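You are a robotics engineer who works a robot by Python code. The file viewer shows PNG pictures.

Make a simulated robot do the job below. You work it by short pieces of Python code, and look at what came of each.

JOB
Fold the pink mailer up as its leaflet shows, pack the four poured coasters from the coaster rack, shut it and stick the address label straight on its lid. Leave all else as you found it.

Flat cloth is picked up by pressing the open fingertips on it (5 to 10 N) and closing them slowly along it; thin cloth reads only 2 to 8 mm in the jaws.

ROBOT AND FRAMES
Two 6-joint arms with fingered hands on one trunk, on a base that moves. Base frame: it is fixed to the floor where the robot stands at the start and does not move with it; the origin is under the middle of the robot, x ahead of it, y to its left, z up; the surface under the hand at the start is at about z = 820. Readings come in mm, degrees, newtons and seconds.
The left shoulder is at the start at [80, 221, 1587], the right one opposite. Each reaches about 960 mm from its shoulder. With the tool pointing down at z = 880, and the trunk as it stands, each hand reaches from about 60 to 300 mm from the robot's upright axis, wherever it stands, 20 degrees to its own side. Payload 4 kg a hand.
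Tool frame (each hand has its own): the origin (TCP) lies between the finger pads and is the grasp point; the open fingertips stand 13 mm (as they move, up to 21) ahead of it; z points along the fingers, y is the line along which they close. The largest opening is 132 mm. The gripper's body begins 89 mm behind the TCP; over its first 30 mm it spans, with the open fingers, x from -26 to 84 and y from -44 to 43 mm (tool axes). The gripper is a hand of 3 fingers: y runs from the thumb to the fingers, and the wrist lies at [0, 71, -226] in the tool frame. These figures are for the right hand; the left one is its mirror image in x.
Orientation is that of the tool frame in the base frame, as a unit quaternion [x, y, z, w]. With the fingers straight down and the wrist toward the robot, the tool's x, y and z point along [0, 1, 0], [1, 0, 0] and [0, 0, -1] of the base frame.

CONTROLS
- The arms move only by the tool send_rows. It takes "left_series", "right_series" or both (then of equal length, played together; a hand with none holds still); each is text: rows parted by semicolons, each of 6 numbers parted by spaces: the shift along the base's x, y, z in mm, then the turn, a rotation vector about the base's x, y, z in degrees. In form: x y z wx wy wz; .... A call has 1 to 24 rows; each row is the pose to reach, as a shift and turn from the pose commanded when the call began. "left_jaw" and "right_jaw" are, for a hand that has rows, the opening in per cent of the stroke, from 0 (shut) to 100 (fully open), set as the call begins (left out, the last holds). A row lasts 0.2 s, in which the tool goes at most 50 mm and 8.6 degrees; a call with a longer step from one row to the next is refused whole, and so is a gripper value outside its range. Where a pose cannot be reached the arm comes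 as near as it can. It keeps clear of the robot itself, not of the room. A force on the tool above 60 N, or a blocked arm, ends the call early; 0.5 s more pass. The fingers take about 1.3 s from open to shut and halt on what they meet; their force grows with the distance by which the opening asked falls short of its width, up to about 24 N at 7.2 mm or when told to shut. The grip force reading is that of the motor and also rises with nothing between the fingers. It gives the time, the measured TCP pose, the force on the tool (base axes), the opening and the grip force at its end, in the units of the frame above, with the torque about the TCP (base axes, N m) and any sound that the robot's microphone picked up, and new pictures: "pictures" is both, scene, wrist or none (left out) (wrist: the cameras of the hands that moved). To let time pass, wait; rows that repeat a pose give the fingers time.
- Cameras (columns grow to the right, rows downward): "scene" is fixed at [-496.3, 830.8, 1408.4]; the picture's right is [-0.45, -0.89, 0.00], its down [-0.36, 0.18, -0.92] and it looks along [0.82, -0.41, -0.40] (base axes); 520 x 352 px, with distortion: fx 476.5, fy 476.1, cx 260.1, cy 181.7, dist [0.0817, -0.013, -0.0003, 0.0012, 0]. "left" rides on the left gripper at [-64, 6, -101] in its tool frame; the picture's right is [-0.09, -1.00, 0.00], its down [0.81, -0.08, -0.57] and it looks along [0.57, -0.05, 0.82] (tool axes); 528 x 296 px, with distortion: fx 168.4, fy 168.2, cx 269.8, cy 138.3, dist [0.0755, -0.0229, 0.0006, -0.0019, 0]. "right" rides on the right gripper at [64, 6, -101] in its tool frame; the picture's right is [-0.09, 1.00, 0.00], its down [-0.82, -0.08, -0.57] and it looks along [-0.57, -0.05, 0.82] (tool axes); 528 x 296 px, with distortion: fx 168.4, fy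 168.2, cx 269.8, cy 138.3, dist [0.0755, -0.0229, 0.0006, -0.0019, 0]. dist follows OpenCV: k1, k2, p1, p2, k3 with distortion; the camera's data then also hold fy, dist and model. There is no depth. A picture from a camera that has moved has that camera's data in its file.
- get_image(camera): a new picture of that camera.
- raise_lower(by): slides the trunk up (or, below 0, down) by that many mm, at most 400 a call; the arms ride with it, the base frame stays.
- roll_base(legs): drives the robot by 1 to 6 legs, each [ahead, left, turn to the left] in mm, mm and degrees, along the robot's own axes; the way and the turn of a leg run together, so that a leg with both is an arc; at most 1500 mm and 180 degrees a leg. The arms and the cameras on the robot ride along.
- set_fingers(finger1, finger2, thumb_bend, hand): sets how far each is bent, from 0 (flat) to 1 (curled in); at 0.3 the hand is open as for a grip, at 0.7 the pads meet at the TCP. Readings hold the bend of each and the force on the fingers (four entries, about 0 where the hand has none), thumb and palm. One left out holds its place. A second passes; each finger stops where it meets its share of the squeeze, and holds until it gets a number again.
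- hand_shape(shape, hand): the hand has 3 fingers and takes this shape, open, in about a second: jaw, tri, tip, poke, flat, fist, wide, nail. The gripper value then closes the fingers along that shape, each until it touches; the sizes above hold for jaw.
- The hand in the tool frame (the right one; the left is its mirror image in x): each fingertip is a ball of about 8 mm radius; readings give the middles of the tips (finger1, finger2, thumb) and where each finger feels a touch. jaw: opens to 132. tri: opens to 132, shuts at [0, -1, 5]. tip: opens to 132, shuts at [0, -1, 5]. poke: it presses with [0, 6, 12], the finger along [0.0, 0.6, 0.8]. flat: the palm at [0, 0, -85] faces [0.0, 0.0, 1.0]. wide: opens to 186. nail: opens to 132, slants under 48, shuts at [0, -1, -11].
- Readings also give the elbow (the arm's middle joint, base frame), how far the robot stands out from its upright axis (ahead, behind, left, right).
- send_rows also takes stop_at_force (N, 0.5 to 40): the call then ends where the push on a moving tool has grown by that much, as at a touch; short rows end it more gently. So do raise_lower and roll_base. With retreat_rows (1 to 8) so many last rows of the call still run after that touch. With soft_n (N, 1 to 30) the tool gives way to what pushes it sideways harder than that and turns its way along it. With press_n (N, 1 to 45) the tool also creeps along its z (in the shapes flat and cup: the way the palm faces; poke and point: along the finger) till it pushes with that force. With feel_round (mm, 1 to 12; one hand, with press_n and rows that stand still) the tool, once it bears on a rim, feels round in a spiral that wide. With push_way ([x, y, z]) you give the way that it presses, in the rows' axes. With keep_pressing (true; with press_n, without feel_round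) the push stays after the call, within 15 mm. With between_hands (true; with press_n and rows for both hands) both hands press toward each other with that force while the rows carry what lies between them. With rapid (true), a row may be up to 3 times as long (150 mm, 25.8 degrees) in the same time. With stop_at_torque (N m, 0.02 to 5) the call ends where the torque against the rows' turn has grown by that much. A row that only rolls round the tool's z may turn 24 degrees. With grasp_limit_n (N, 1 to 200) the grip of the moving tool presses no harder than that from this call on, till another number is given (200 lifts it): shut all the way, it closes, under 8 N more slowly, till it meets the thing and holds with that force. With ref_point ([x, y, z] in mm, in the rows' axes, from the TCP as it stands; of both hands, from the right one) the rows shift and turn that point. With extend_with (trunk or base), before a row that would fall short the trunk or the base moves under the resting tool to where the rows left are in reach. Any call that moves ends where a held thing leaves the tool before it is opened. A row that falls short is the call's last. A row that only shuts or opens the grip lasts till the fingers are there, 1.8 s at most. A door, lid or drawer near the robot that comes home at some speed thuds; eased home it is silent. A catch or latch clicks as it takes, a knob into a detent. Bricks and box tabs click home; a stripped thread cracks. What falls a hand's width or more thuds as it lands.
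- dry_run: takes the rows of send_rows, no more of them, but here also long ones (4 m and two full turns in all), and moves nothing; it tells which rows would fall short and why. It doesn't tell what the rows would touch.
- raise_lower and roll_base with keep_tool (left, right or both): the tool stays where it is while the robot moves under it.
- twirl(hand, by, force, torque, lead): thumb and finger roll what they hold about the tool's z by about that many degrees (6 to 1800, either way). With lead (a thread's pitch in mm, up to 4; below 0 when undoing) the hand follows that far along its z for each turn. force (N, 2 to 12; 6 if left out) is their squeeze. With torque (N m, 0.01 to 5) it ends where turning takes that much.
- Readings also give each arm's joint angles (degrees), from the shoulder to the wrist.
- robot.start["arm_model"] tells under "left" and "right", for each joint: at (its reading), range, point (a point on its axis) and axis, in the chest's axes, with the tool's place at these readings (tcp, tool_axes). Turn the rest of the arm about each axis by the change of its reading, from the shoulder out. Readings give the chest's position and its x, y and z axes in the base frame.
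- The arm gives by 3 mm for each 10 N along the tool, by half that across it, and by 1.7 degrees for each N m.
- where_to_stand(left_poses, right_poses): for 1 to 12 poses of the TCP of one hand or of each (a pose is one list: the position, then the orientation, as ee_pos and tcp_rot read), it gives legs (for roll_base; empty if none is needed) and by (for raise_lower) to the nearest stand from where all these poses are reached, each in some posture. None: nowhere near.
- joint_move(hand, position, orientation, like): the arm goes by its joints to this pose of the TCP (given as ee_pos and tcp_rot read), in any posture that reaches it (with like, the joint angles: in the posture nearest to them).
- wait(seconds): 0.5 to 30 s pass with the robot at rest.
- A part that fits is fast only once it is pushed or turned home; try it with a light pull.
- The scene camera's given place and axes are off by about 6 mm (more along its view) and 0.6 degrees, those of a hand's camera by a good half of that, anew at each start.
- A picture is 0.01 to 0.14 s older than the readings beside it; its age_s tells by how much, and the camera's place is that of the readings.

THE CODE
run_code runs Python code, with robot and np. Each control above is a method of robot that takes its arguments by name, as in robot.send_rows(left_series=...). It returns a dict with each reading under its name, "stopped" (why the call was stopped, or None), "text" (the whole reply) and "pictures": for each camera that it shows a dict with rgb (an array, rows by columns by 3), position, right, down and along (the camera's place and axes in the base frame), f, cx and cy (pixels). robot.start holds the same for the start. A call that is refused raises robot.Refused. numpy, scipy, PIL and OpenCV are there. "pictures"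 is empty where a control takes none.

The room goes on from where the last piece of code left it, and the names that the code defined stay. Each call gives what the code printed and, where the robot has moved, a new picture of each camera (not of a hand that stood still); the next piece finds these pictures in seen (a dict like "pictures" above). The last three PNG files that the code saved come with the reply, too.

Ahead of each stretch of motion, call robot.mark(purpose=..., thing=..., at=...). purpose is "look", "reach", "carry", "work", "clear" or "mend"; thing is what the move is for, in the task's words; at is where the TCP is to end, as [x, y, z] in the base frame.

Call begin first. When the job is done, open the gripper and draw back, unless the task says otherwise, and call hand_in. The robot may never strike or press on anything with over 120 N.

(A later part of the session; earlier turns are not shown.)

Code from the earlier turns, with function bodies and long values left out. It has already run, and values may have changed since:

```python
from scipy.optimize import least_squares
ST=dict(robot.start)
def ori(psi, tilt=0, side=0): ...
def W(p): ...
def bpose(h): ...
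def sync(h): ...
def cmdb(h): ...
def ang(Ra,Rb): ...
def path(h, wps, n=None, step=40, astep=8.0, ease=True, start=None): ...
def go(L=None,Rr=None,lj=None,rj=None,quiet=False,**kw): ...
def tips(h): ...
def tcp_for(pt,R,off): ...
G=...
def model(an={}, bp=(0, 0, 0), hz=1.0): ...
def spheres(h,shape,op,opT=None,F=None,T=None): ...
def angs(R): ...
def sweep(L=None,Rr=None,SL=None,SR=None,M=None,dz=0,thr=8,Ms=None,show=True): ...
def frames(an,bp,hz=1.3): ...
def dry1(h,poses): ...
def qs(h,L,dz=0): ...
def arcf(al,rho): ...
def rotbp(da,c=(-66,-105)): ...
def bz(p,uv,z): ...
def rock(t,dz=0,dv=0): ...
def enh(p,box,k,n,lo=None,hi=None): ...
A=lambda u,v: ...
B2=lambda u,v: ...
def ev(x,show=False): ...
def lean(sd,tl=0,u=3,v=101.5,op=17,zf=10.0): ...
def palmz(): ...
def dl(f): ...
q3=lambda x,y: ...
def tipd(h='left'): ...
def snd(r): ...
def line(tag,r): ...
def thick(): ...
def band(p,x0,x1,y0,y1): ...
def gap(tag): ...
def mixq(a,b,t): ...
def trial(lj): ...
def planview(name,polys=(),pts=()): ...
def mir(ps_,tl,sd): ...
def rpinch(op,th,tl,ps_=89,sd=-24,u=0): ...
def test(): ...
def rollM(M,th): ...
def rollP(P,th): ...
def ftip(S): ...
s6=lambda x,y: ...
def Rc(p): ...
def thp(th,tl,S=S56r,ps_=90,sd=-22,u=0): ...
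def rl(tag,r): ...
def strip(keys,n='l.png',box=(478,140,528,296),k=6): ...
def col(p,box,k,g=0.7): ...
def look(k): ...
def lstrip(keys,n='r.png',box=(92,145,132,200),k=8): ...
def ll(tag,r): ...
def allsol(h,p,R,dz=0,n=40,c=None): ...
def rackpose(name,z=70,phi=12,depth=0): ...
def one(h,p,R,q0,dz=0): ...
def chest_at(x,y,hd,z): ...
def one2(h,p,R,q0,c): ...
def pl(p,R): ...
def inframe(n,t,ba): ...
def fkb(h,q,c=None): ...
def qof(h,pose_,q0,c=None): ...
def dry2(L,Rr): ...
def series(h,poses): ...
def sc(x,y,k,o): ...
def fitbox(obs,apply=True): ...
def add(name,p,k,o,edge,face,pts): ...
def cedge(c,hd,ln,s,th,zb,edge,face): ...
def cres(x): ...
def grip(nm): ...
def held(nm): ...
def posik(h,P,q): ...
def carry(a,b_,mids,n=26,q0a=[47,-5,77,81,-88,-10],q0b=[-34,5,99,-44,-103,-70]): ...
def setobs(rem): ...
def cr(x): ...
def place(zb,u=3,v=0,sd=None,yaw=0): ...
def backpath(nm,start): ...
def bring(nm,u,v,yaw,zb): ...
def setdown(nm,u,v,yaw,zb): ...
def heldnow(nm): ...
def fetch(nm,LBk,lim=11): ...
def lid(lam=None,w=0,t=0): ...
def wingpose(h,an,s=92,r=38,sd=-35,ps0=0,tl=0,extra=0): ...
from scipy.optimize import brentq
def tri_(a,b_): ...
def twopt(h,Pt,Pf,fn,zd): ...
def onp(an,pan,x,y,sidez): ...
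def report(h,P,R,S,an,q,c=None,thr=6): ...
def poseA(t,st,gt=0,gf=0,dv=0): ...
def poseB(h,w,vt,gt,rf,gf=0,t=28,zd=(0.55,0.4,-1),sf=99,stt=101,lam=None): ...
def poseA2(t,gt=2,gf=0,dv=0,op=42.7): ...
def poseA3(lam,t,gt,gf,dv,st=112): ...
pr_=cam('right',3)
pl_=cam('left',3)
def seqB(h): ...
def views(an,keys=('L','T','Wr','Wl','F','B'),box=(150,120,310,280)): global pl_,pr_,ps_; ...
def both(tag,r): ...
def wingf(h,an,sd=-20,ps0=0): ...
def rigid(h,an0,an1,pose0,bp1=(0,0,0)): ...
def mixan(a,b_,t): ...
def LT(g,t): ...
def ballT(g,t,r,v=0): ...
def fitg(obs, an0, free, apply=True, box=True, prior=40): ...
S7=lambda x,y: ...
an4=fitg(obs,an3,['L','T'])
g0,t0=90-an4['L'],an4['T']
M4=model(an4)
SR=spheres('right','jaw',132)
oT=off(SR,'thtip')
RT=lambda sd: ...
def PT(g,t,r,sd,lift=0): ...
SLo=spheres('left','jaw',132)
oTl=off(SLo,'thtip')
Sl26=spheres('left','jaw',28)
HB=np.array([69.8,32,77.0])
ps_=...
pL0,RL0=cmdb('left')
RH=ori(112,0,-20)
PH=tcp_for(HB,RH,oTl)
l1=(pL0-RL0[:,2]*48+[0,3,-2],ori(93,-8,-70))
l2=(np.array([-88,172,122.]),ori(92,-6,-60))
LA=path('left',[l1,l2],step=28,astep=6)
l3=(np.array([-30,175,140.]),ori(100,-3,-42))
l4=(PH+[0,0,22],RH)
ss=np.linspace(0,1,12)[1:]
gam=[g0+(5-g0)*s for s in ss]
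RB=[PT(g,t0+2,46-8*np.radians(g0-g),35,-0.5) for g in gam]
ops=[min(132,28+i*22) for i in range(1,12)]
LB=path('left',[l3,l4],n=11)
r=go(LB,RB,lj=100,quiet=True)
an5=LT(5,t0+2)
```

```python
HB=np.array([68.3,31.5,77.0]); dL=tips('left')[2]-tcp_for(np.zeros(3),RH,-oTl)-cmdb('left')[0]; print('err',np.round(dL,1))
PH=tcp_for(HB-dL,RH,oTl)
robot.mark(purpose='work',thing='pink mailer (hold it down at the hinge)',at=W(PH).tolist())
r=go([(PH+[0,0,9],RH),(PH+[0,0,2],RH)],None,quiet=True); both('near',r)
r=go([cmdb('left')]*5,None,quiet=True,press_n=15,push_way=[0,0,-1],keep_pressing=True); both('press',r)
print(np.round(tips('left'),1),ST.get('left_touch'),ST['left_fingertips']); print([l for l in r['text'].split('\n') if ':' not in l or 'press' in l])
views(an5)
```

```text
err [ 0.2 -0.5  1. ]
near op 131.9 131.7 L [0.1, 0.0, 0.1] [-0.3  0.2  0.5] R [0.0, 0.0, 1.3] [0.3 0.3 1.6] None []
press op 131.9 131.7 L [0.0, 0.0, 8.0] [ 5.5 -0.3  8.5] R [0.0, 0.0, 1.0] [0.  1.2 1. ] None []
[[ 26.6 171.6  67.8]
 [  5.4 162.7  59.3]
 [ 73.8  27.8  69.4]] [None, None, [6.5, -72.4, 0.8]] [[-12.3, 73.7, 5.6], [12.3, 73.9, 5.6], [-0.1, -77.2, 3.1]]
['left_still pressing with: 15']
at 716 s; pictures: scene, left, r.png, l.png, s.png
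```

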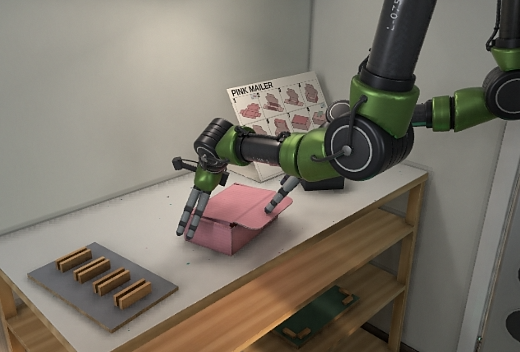

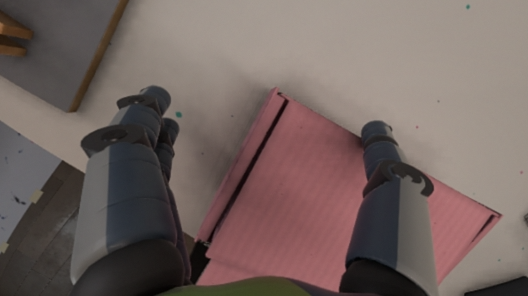

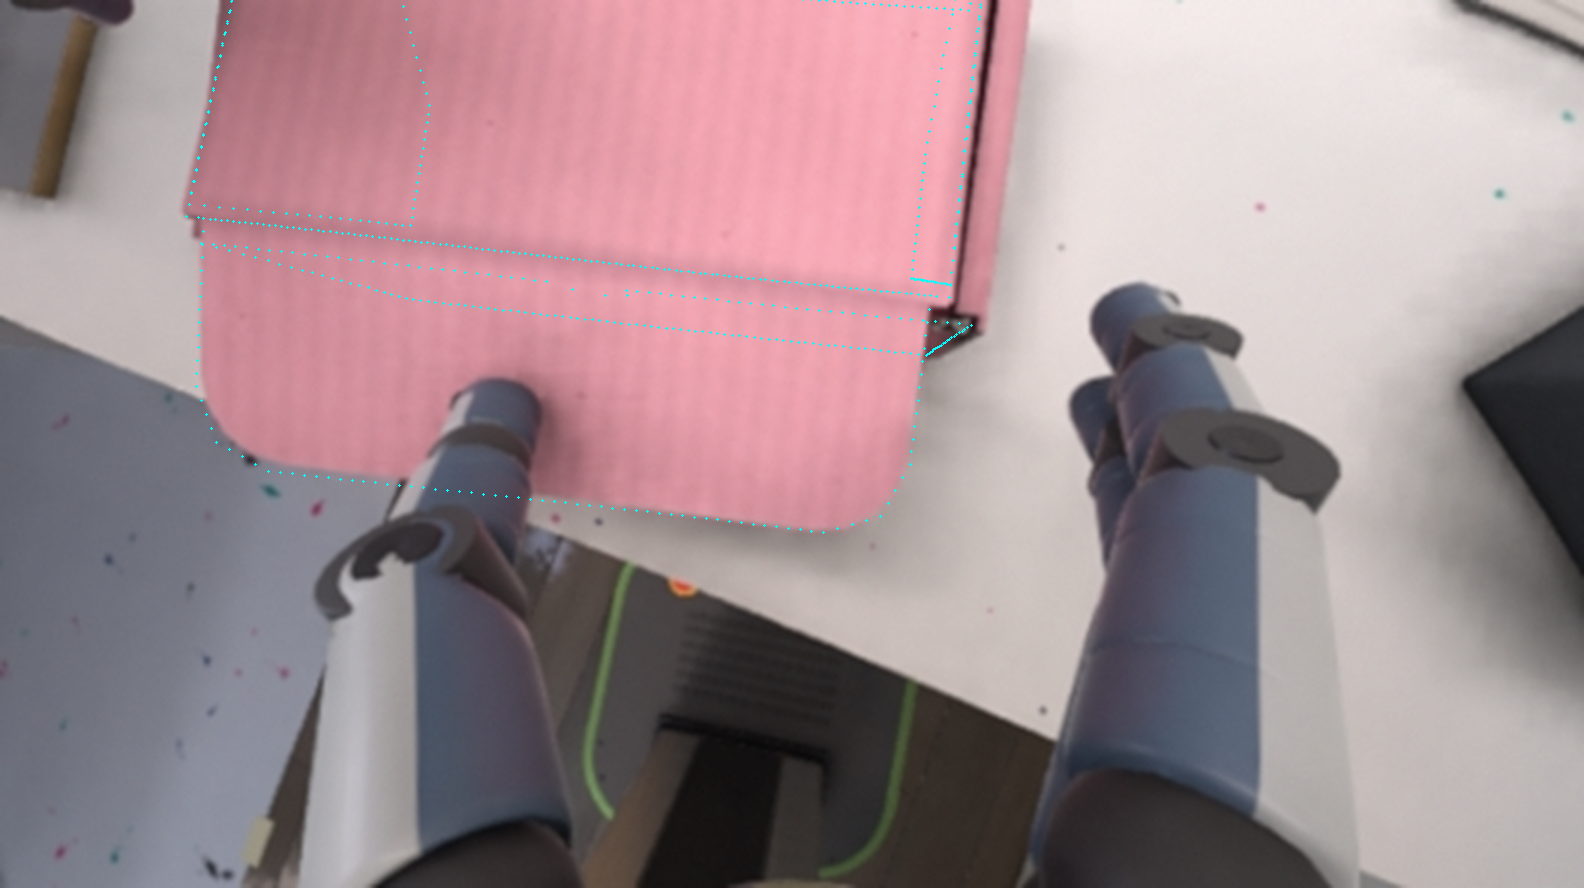

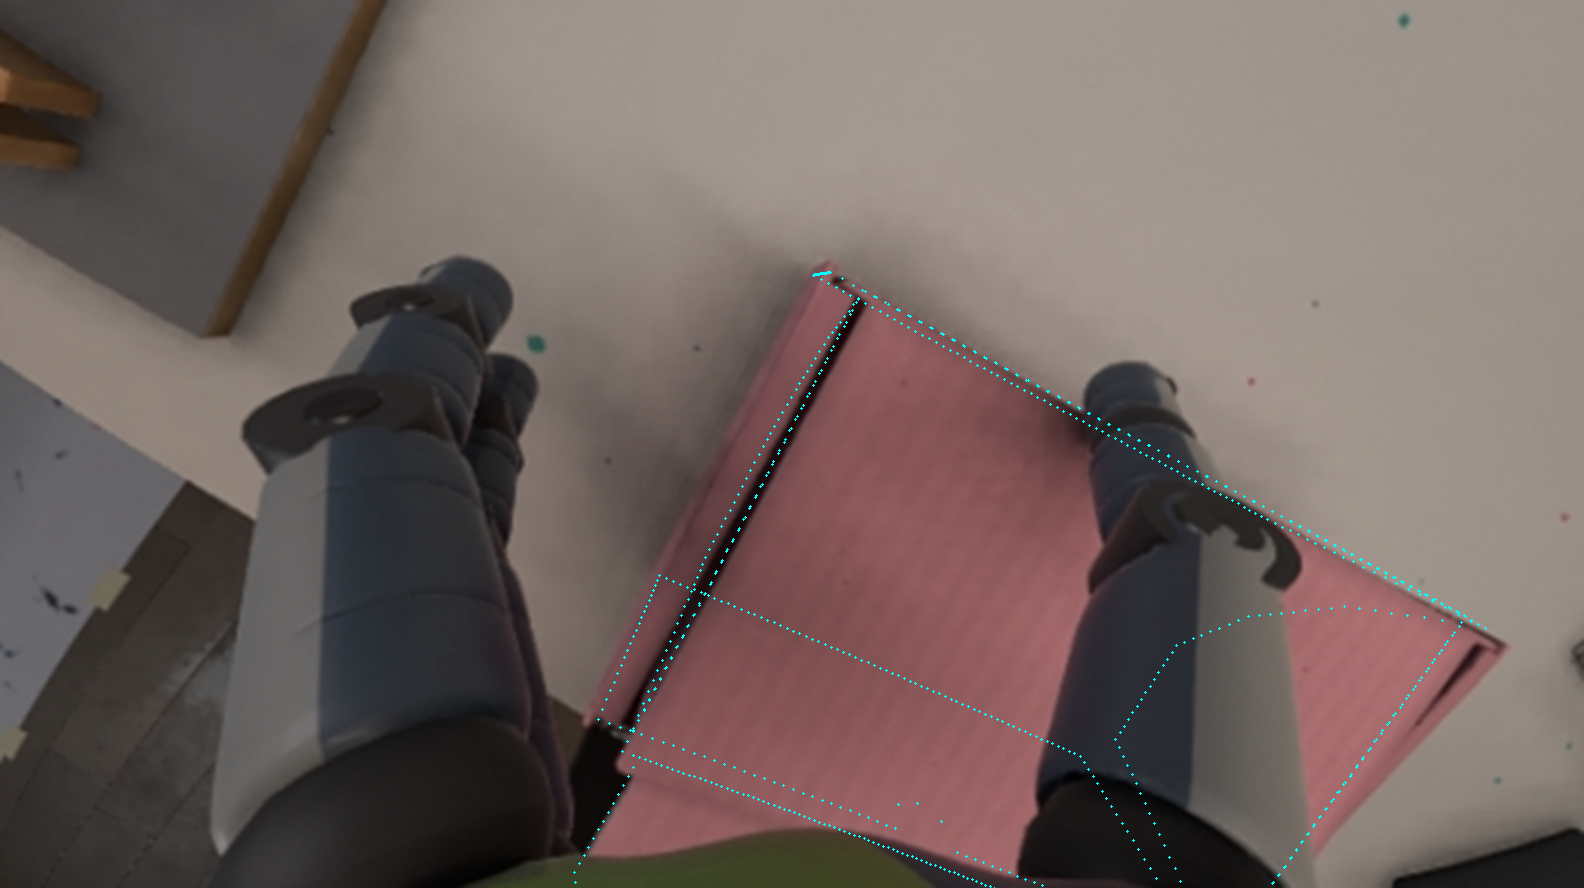

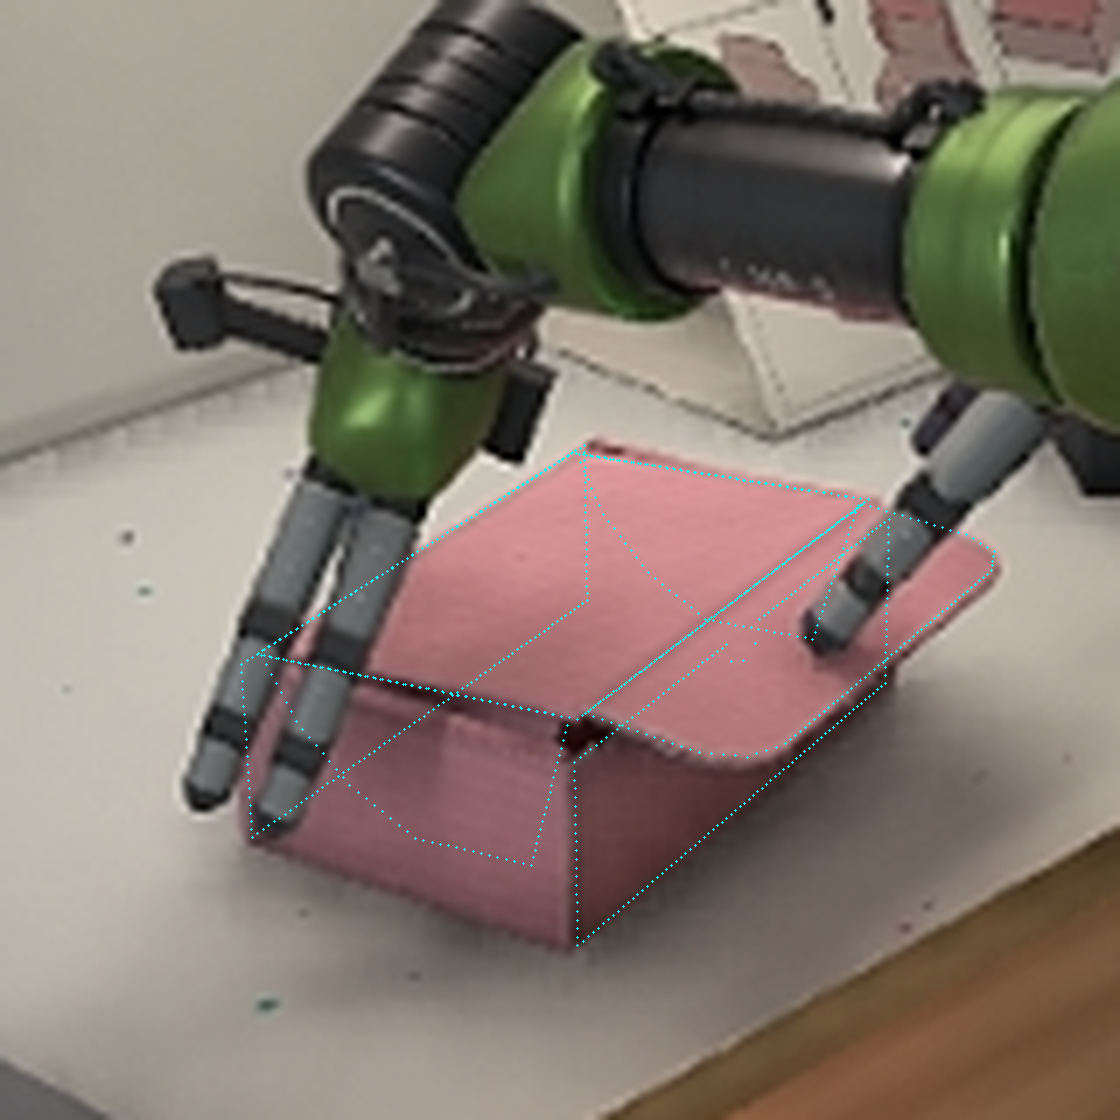

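```python
def gmin(t):
    def f(g):
        Tm=frames(LT(g,t),(0,0,0))['T']; Ti=np.linalg.inv(Tm)
        return min((Ti@[u,30,69.5,1])[2]-2.5 for u in(-67.9,))
    return brentq(f,-5,min(25,t*.5+3)) if f(min(25,t*.5+3))>0 else None
print([(t,None if gmin(t) is None else round(gmin(t),1)) for t in(7,10,20,30,40,50,60,65,70,75,80,85,90)])
def rr_(th,sd): return 41.7-8*np.radians((th-2)-(sd-35))
def sd_(th): return 35+20*np.clip((th-2)/80,0,1)
def PZ(g,t,extra=0): 
    th=t-g; sd=sd_(th); return PT(g,t,rr_(th,sd),sd,-0.5-extra)
ts=[10,17,24,31,38,45,52,58,64,69]
R1=[PZ(gmin(t),t) for t in ts]
print([np.round(p+R@oT).astype(int).tolist() for p,R in R1])
sweep([cmdb('left')],R1,SLo,SR,Ms=[model(LT(gmin(t),t)) for t in ts],thr=5); print(dry1('right',R1))
```

```text
[(7, 1.3), (10, 1.4), (20, 1.8), (30, 2.3), (40, 2.9), (50, 3.7), (60, 4.9), (65, 5.8), (70, 6.9), (75, 8.4), (80, 10.6), (85, 13.7), (90, 18.0)]
[[-105, 10, 74], [-104, 10, 70], [-103, 10, 66], [-101, 10, 63], [-99, 10, 60], [-97, 10, 58], [-94, 10, 56], [-91, 10, 55], [-89, 10, 55], [-86, 10, 56]]
10 rows {'l thtip-B': (-3.2, 0), 'l th3-B': (-3.0, 0), 'l thtip-L': (-3.2, 0), 'l th3-L': (-3.0, 0), 'r thtip-T': (-0.3, 9), 'r th3-T': (4.6, 0)}
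  end q {'left': [-8, 3, 79, 32, -46, 104], 'right': [-17, -15, 83, 69, -41, 29]}
['every row is in reach']
at 716 s; pictures: scene
```

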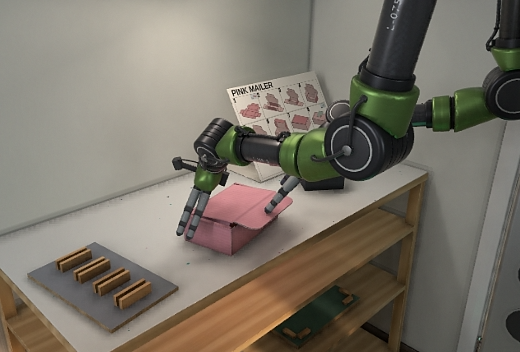

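```python
robot.mark(purpose='work',thing='tuck flap of the pink mailer (fold it)',at=W(R1[-1][0]).tolist())
sync('left')
r=go([cmdb('left')],[PZ(3.2,8)]+R1,quiet=True,stop_at_force=20); both('bend',r)
print(np.round(tips('right')[2],1),np.round(tips('left')[2],1),ST['right_fingertips'],ST.get('right_touch'),[l for l in r['text'].split('\n') if ':' not in l or 'press' in l])
an6=LT(gmin(69),69); views(an6,keys=('L','T','F'))
```

```text
bend op 131.9 130.9 L [0.0, 0.1, 8.0] [6.5 0.9 5.7] R [0.0, 0.1, 8.4] [-9.4 -2.5  2.6] None []
[-95.4  12.2  55.7] [72.  30.3 67. ] [[12.9, 73.1, 5.8], [-11.7, 73.0, 4.4], [-0.1, -76.1, 3.0]] [None, None, [0.3, -75.4, 9.9]] []
at 719 s; pictures: scene, right, r.png, l.png, s.png
```

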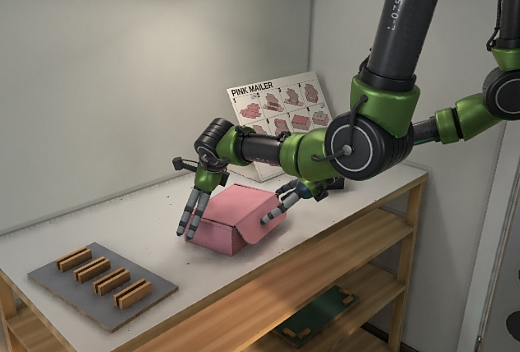

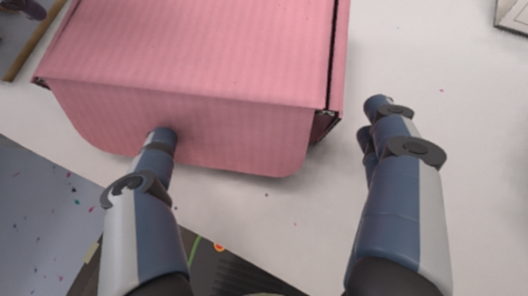

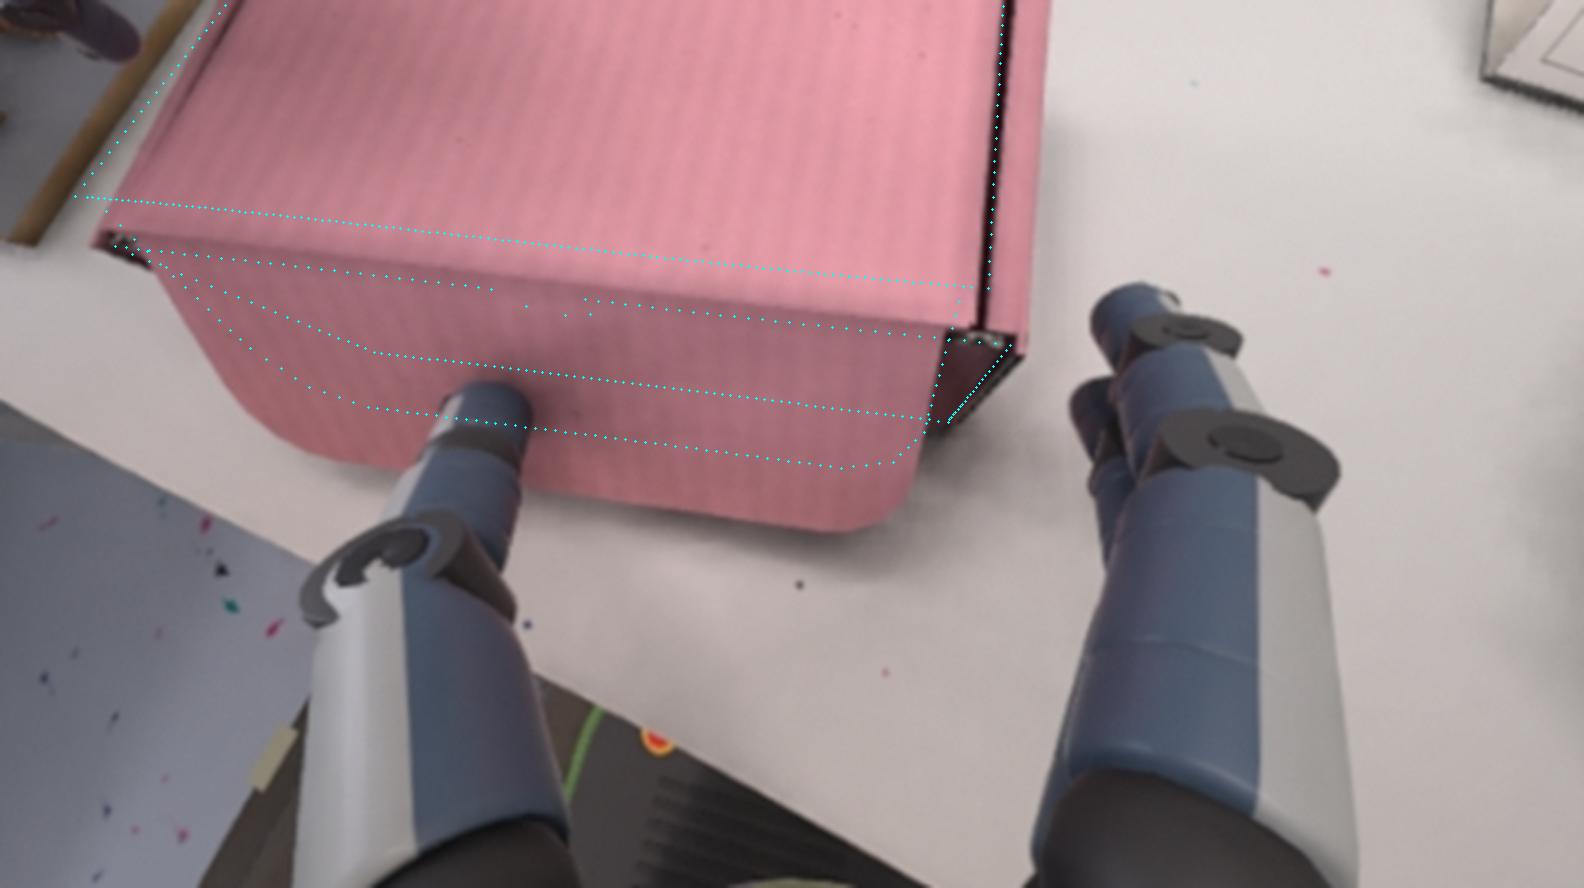

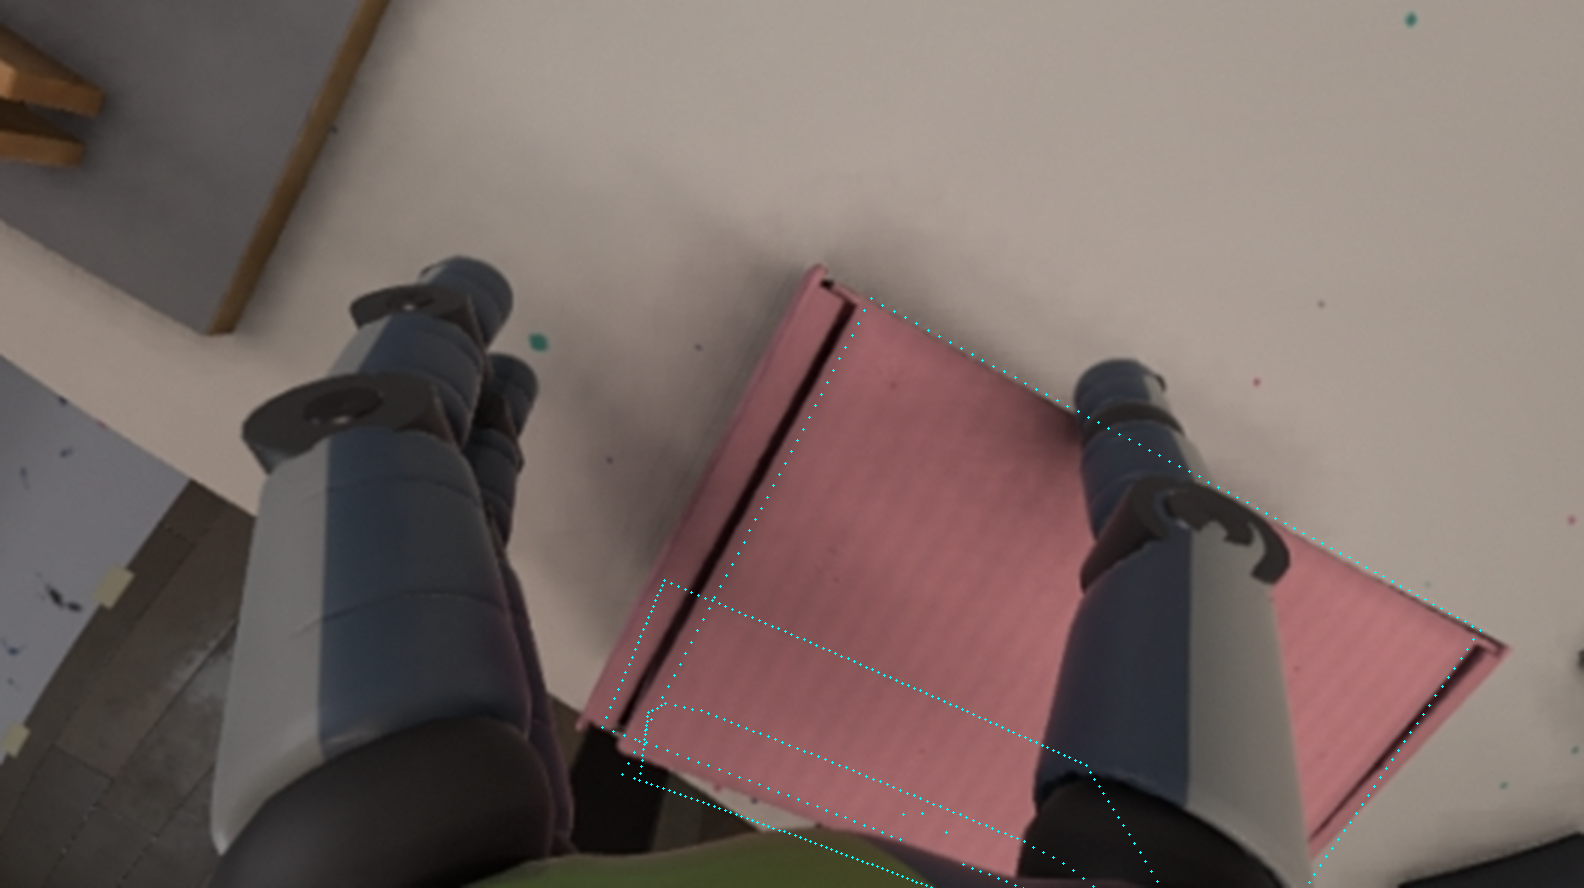

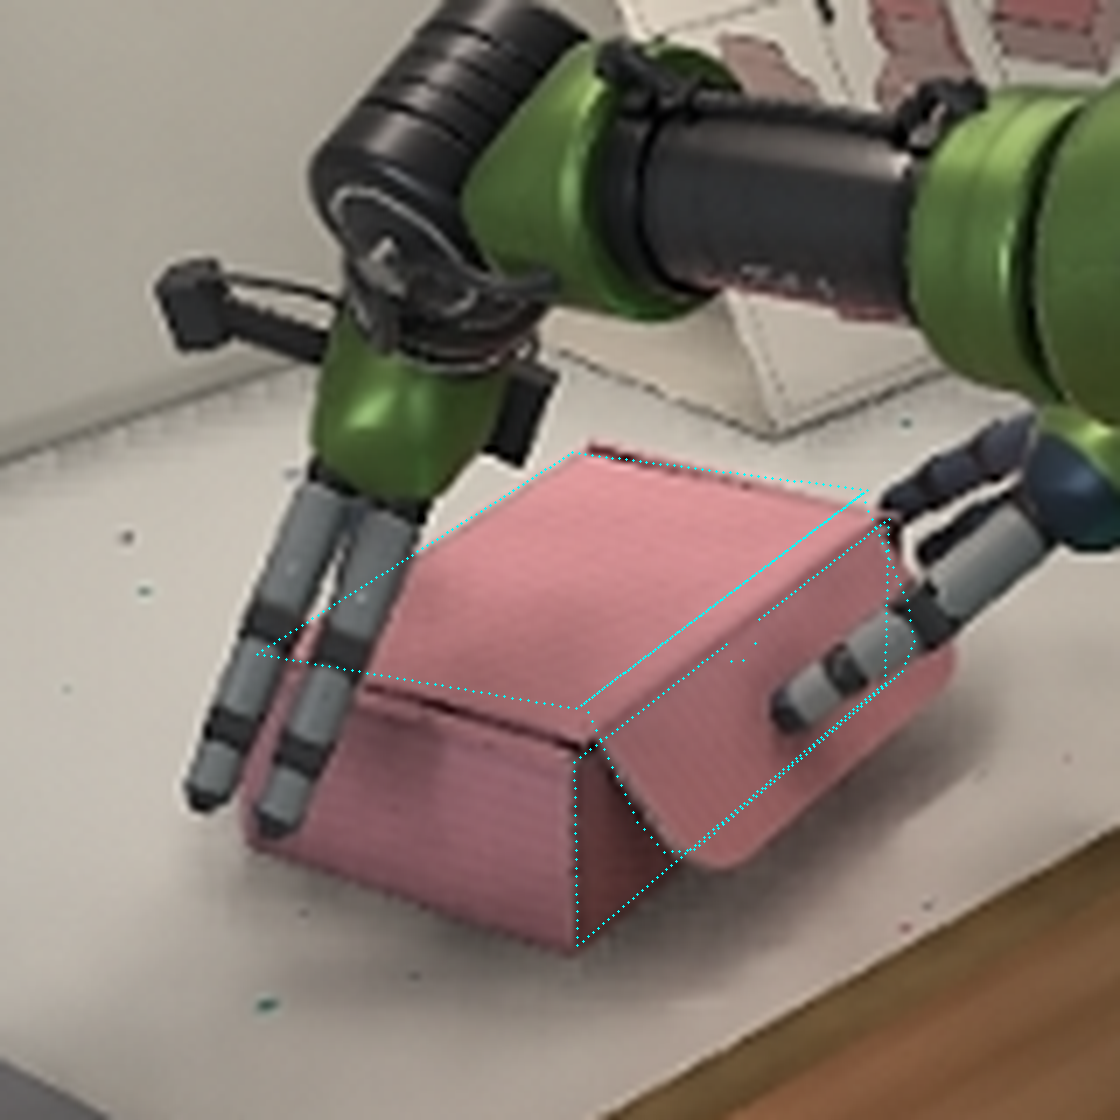

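```python
obs=[(pr_,q3(1028,352),None,(-68,-109.5,69.5)),(pr_,q3(90,244),None,(-68,109.5,69.5)),
 (pr_,q3(600,500),'T',(325.8,-72,0),(325.8,72,0)),(pr_,q3(800,527),'T',(325.8,-72,0),(325.8,72,0)),(pr_,q3(350,461),'T',(325.8,-72,0),(325.8,72,0)),
 (pr_,q3(700,305),'L',(263.2,-90,0),(263.2,90,0)),(pr_,q3(250,251),'L',(263.2,-90,0),(263.2,90,0)),
 (pl_,q3(820,262),None,(68,109.5,70)),(pl_,q3(1511,650),None,(68,-109.5,70)),(pl_,q3(577,725),None,(-68,109.5,69.5)),
 (ps_,S7(572,955),None,(-68,109.5,0)),(ps_,S7(244,845),None,(68,109.5,0)),(ps_,S7(850,782),'T',(325.8,-72,1),(325.8,72,1)),(ps_,S7(650,712),'L',(263.2,-90,0),(263.2,90,0))]
an6=fitg(obs,LT(2,47),['L','T'])
Ti=np.linalg.inv(frames(an6,(0,0,0))['T']); bt=tips('right')[2]; print('ball',np.round(bt,1),'on tuck',np.round((Ti@np.r_[bt,1])[:3]-[G['lid'],0,1.2],1))
pc,Rc_=cmdb('right'); pm,Rm=bpose('right'); print(np.round(pc-pm,1),ang(Rc_,Rm),np.round(pc+Rc_@oT,1), np.round(tips('left')[2],1))
views(an6,keys=('L','T','F'))
```

```text
bp [-0.3  1.3 -0.2] {'L': 91.8, 'T': 42.8} err [1.5, 1.4, 0.7, 0.1, 0.9, 0.1, 0.4, 0.4, 2.4, 0.6, 0.4, 0.8, 0.0, 1.1]
ball [-95.2  10.6  55.7] on tuck [ 29.1  10.6 -16.5]
[ 6.1 -0.6  1.6] 1.467677728711331 [-86.1   8.4  56.2] [72.1 29.3 67. ]
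at 719 s; pictures: r.png, l.png, s.png
```

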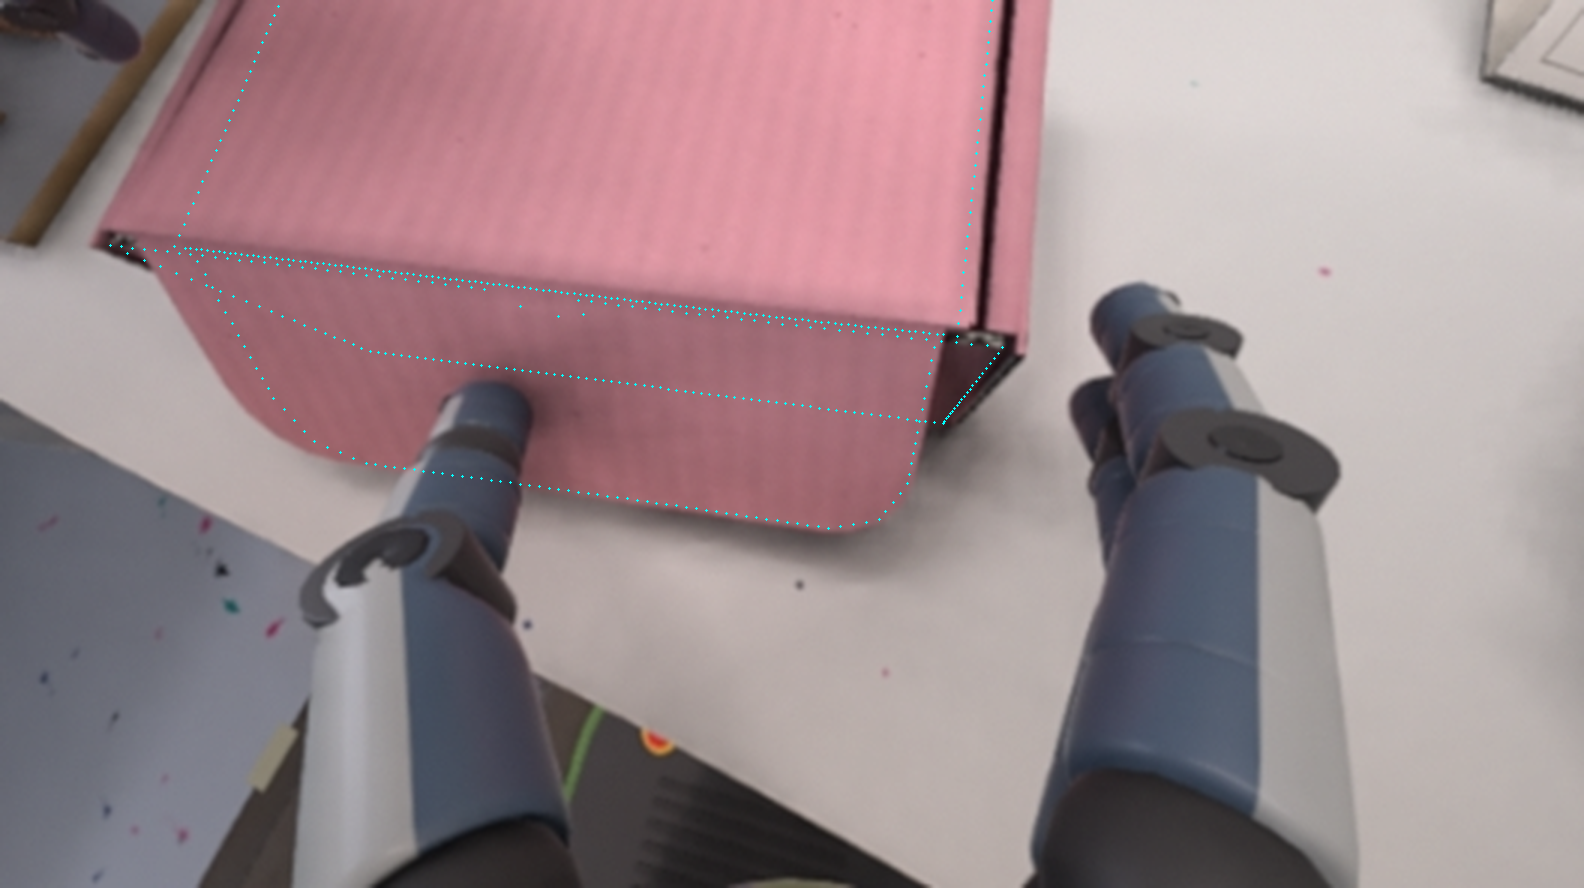

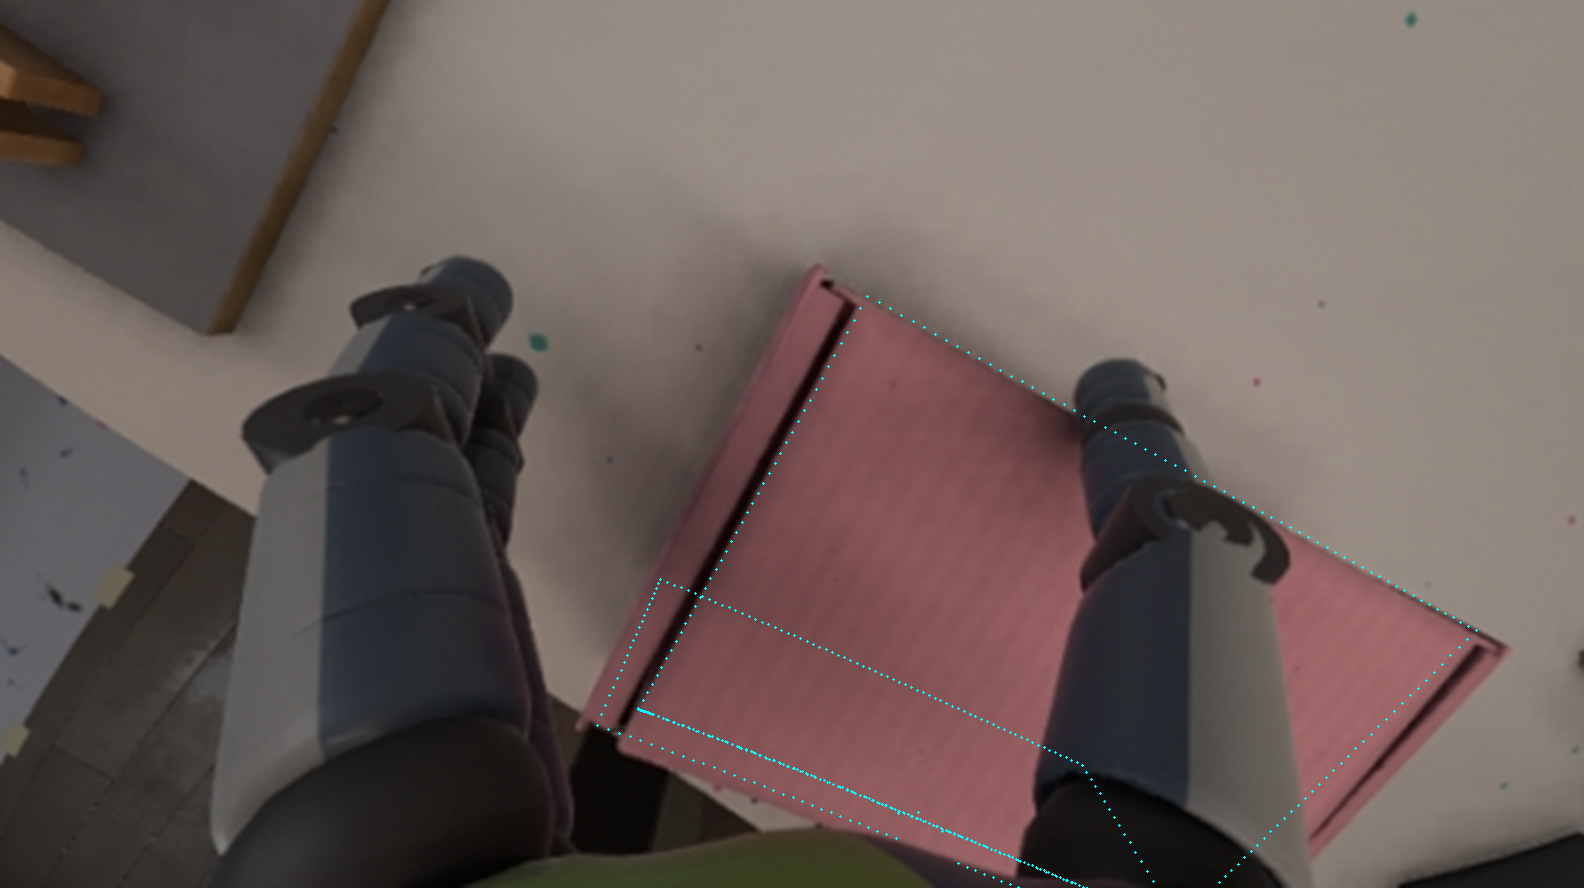

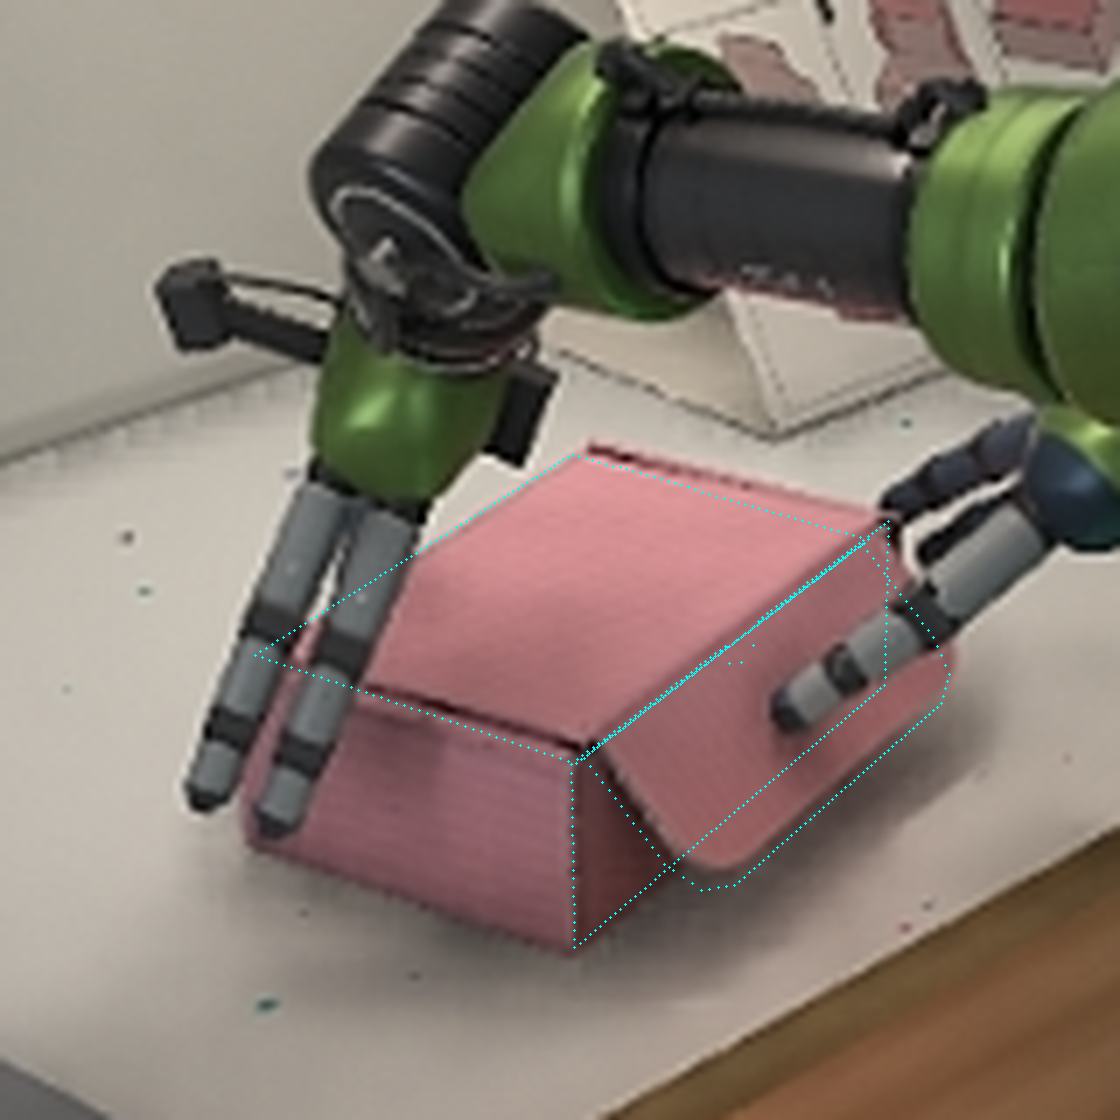

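```python
OFFS=np.array([8.5,-1,0.5])
def PZo(g,t,o=None):
    p,R=PZ(g,t); return (p+(OFFS if o is None else o),R)
GT=[(4.2,55),(5,60),(6,65),(7.5,70),(10,76),(14,82)]
R2=[PZo(g,t) for g,t in GT]
Rn=cmdb('right')[1]; print(angs(Rn),[angs(R) for p,R in R2])
R2=[(tcp_for(p+R@oT,RT(max(angs(R)[2],50)),oT),RT(max(angs(R)[2],50))) for p,R in R2]
print([np.round(p+R@oT).astype(int).tolist() for p,R in R2])
robot.mark(purpose='work',thing='tuck flap of the pink mailer (fold it)',at=W(R2[-1][0]).tolist())
r=go(None,R2,quiet=True,stop_at_force=12); both('bend',r)
def state(r0):
    bt=tips('right')[2]
    s=least_squares(lambda x:(ballT(x[0],x[1],r0,bt[1])-bt)[[0,2]],[15,80]); print('ball',np.round(bt,1),'gamma,tau',np.round(s.x,1),'left',np.round(tips('left')[2],1)); return LT(*s.x)
an7=state(34.5); print(ST['right_fingertips'],ST.get('right_touch')); views(an7,keys=('L','T','F'))
```

```text
[-80, 0, 50] [[-80, 0, 47], [-80, 0, 48], [-80, 0, 49], [-80, 0, 50], [-80, 0, 51], [-80, 0, 52]]
[[-84, 9, 56], [-82, 9, 56], [-80, 9, 56], [-78, 9, 59], [-75, 9, 63], [-72, 9, 71]]
bend op 131.8 131.0 L [0.0, 0.0, 9.2] [7.4 0.6 6.7] R [0.1, 0.0, 6.5] [-7.7  1.2  1.9] None []
ball [-79.   11.2  71.6] gamma,tau [14.6 85.3] left [75.4 29.6 67.8]
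[[12.9, 73.1, 5.8], [-11.7, 73.0, 4.4], [0.1, -75.7, 3.4]] [None, None, [-2.3, -74.4, 9.6]]
at 721 s; pictures: scene, right, r.png, l.png, s.png
```

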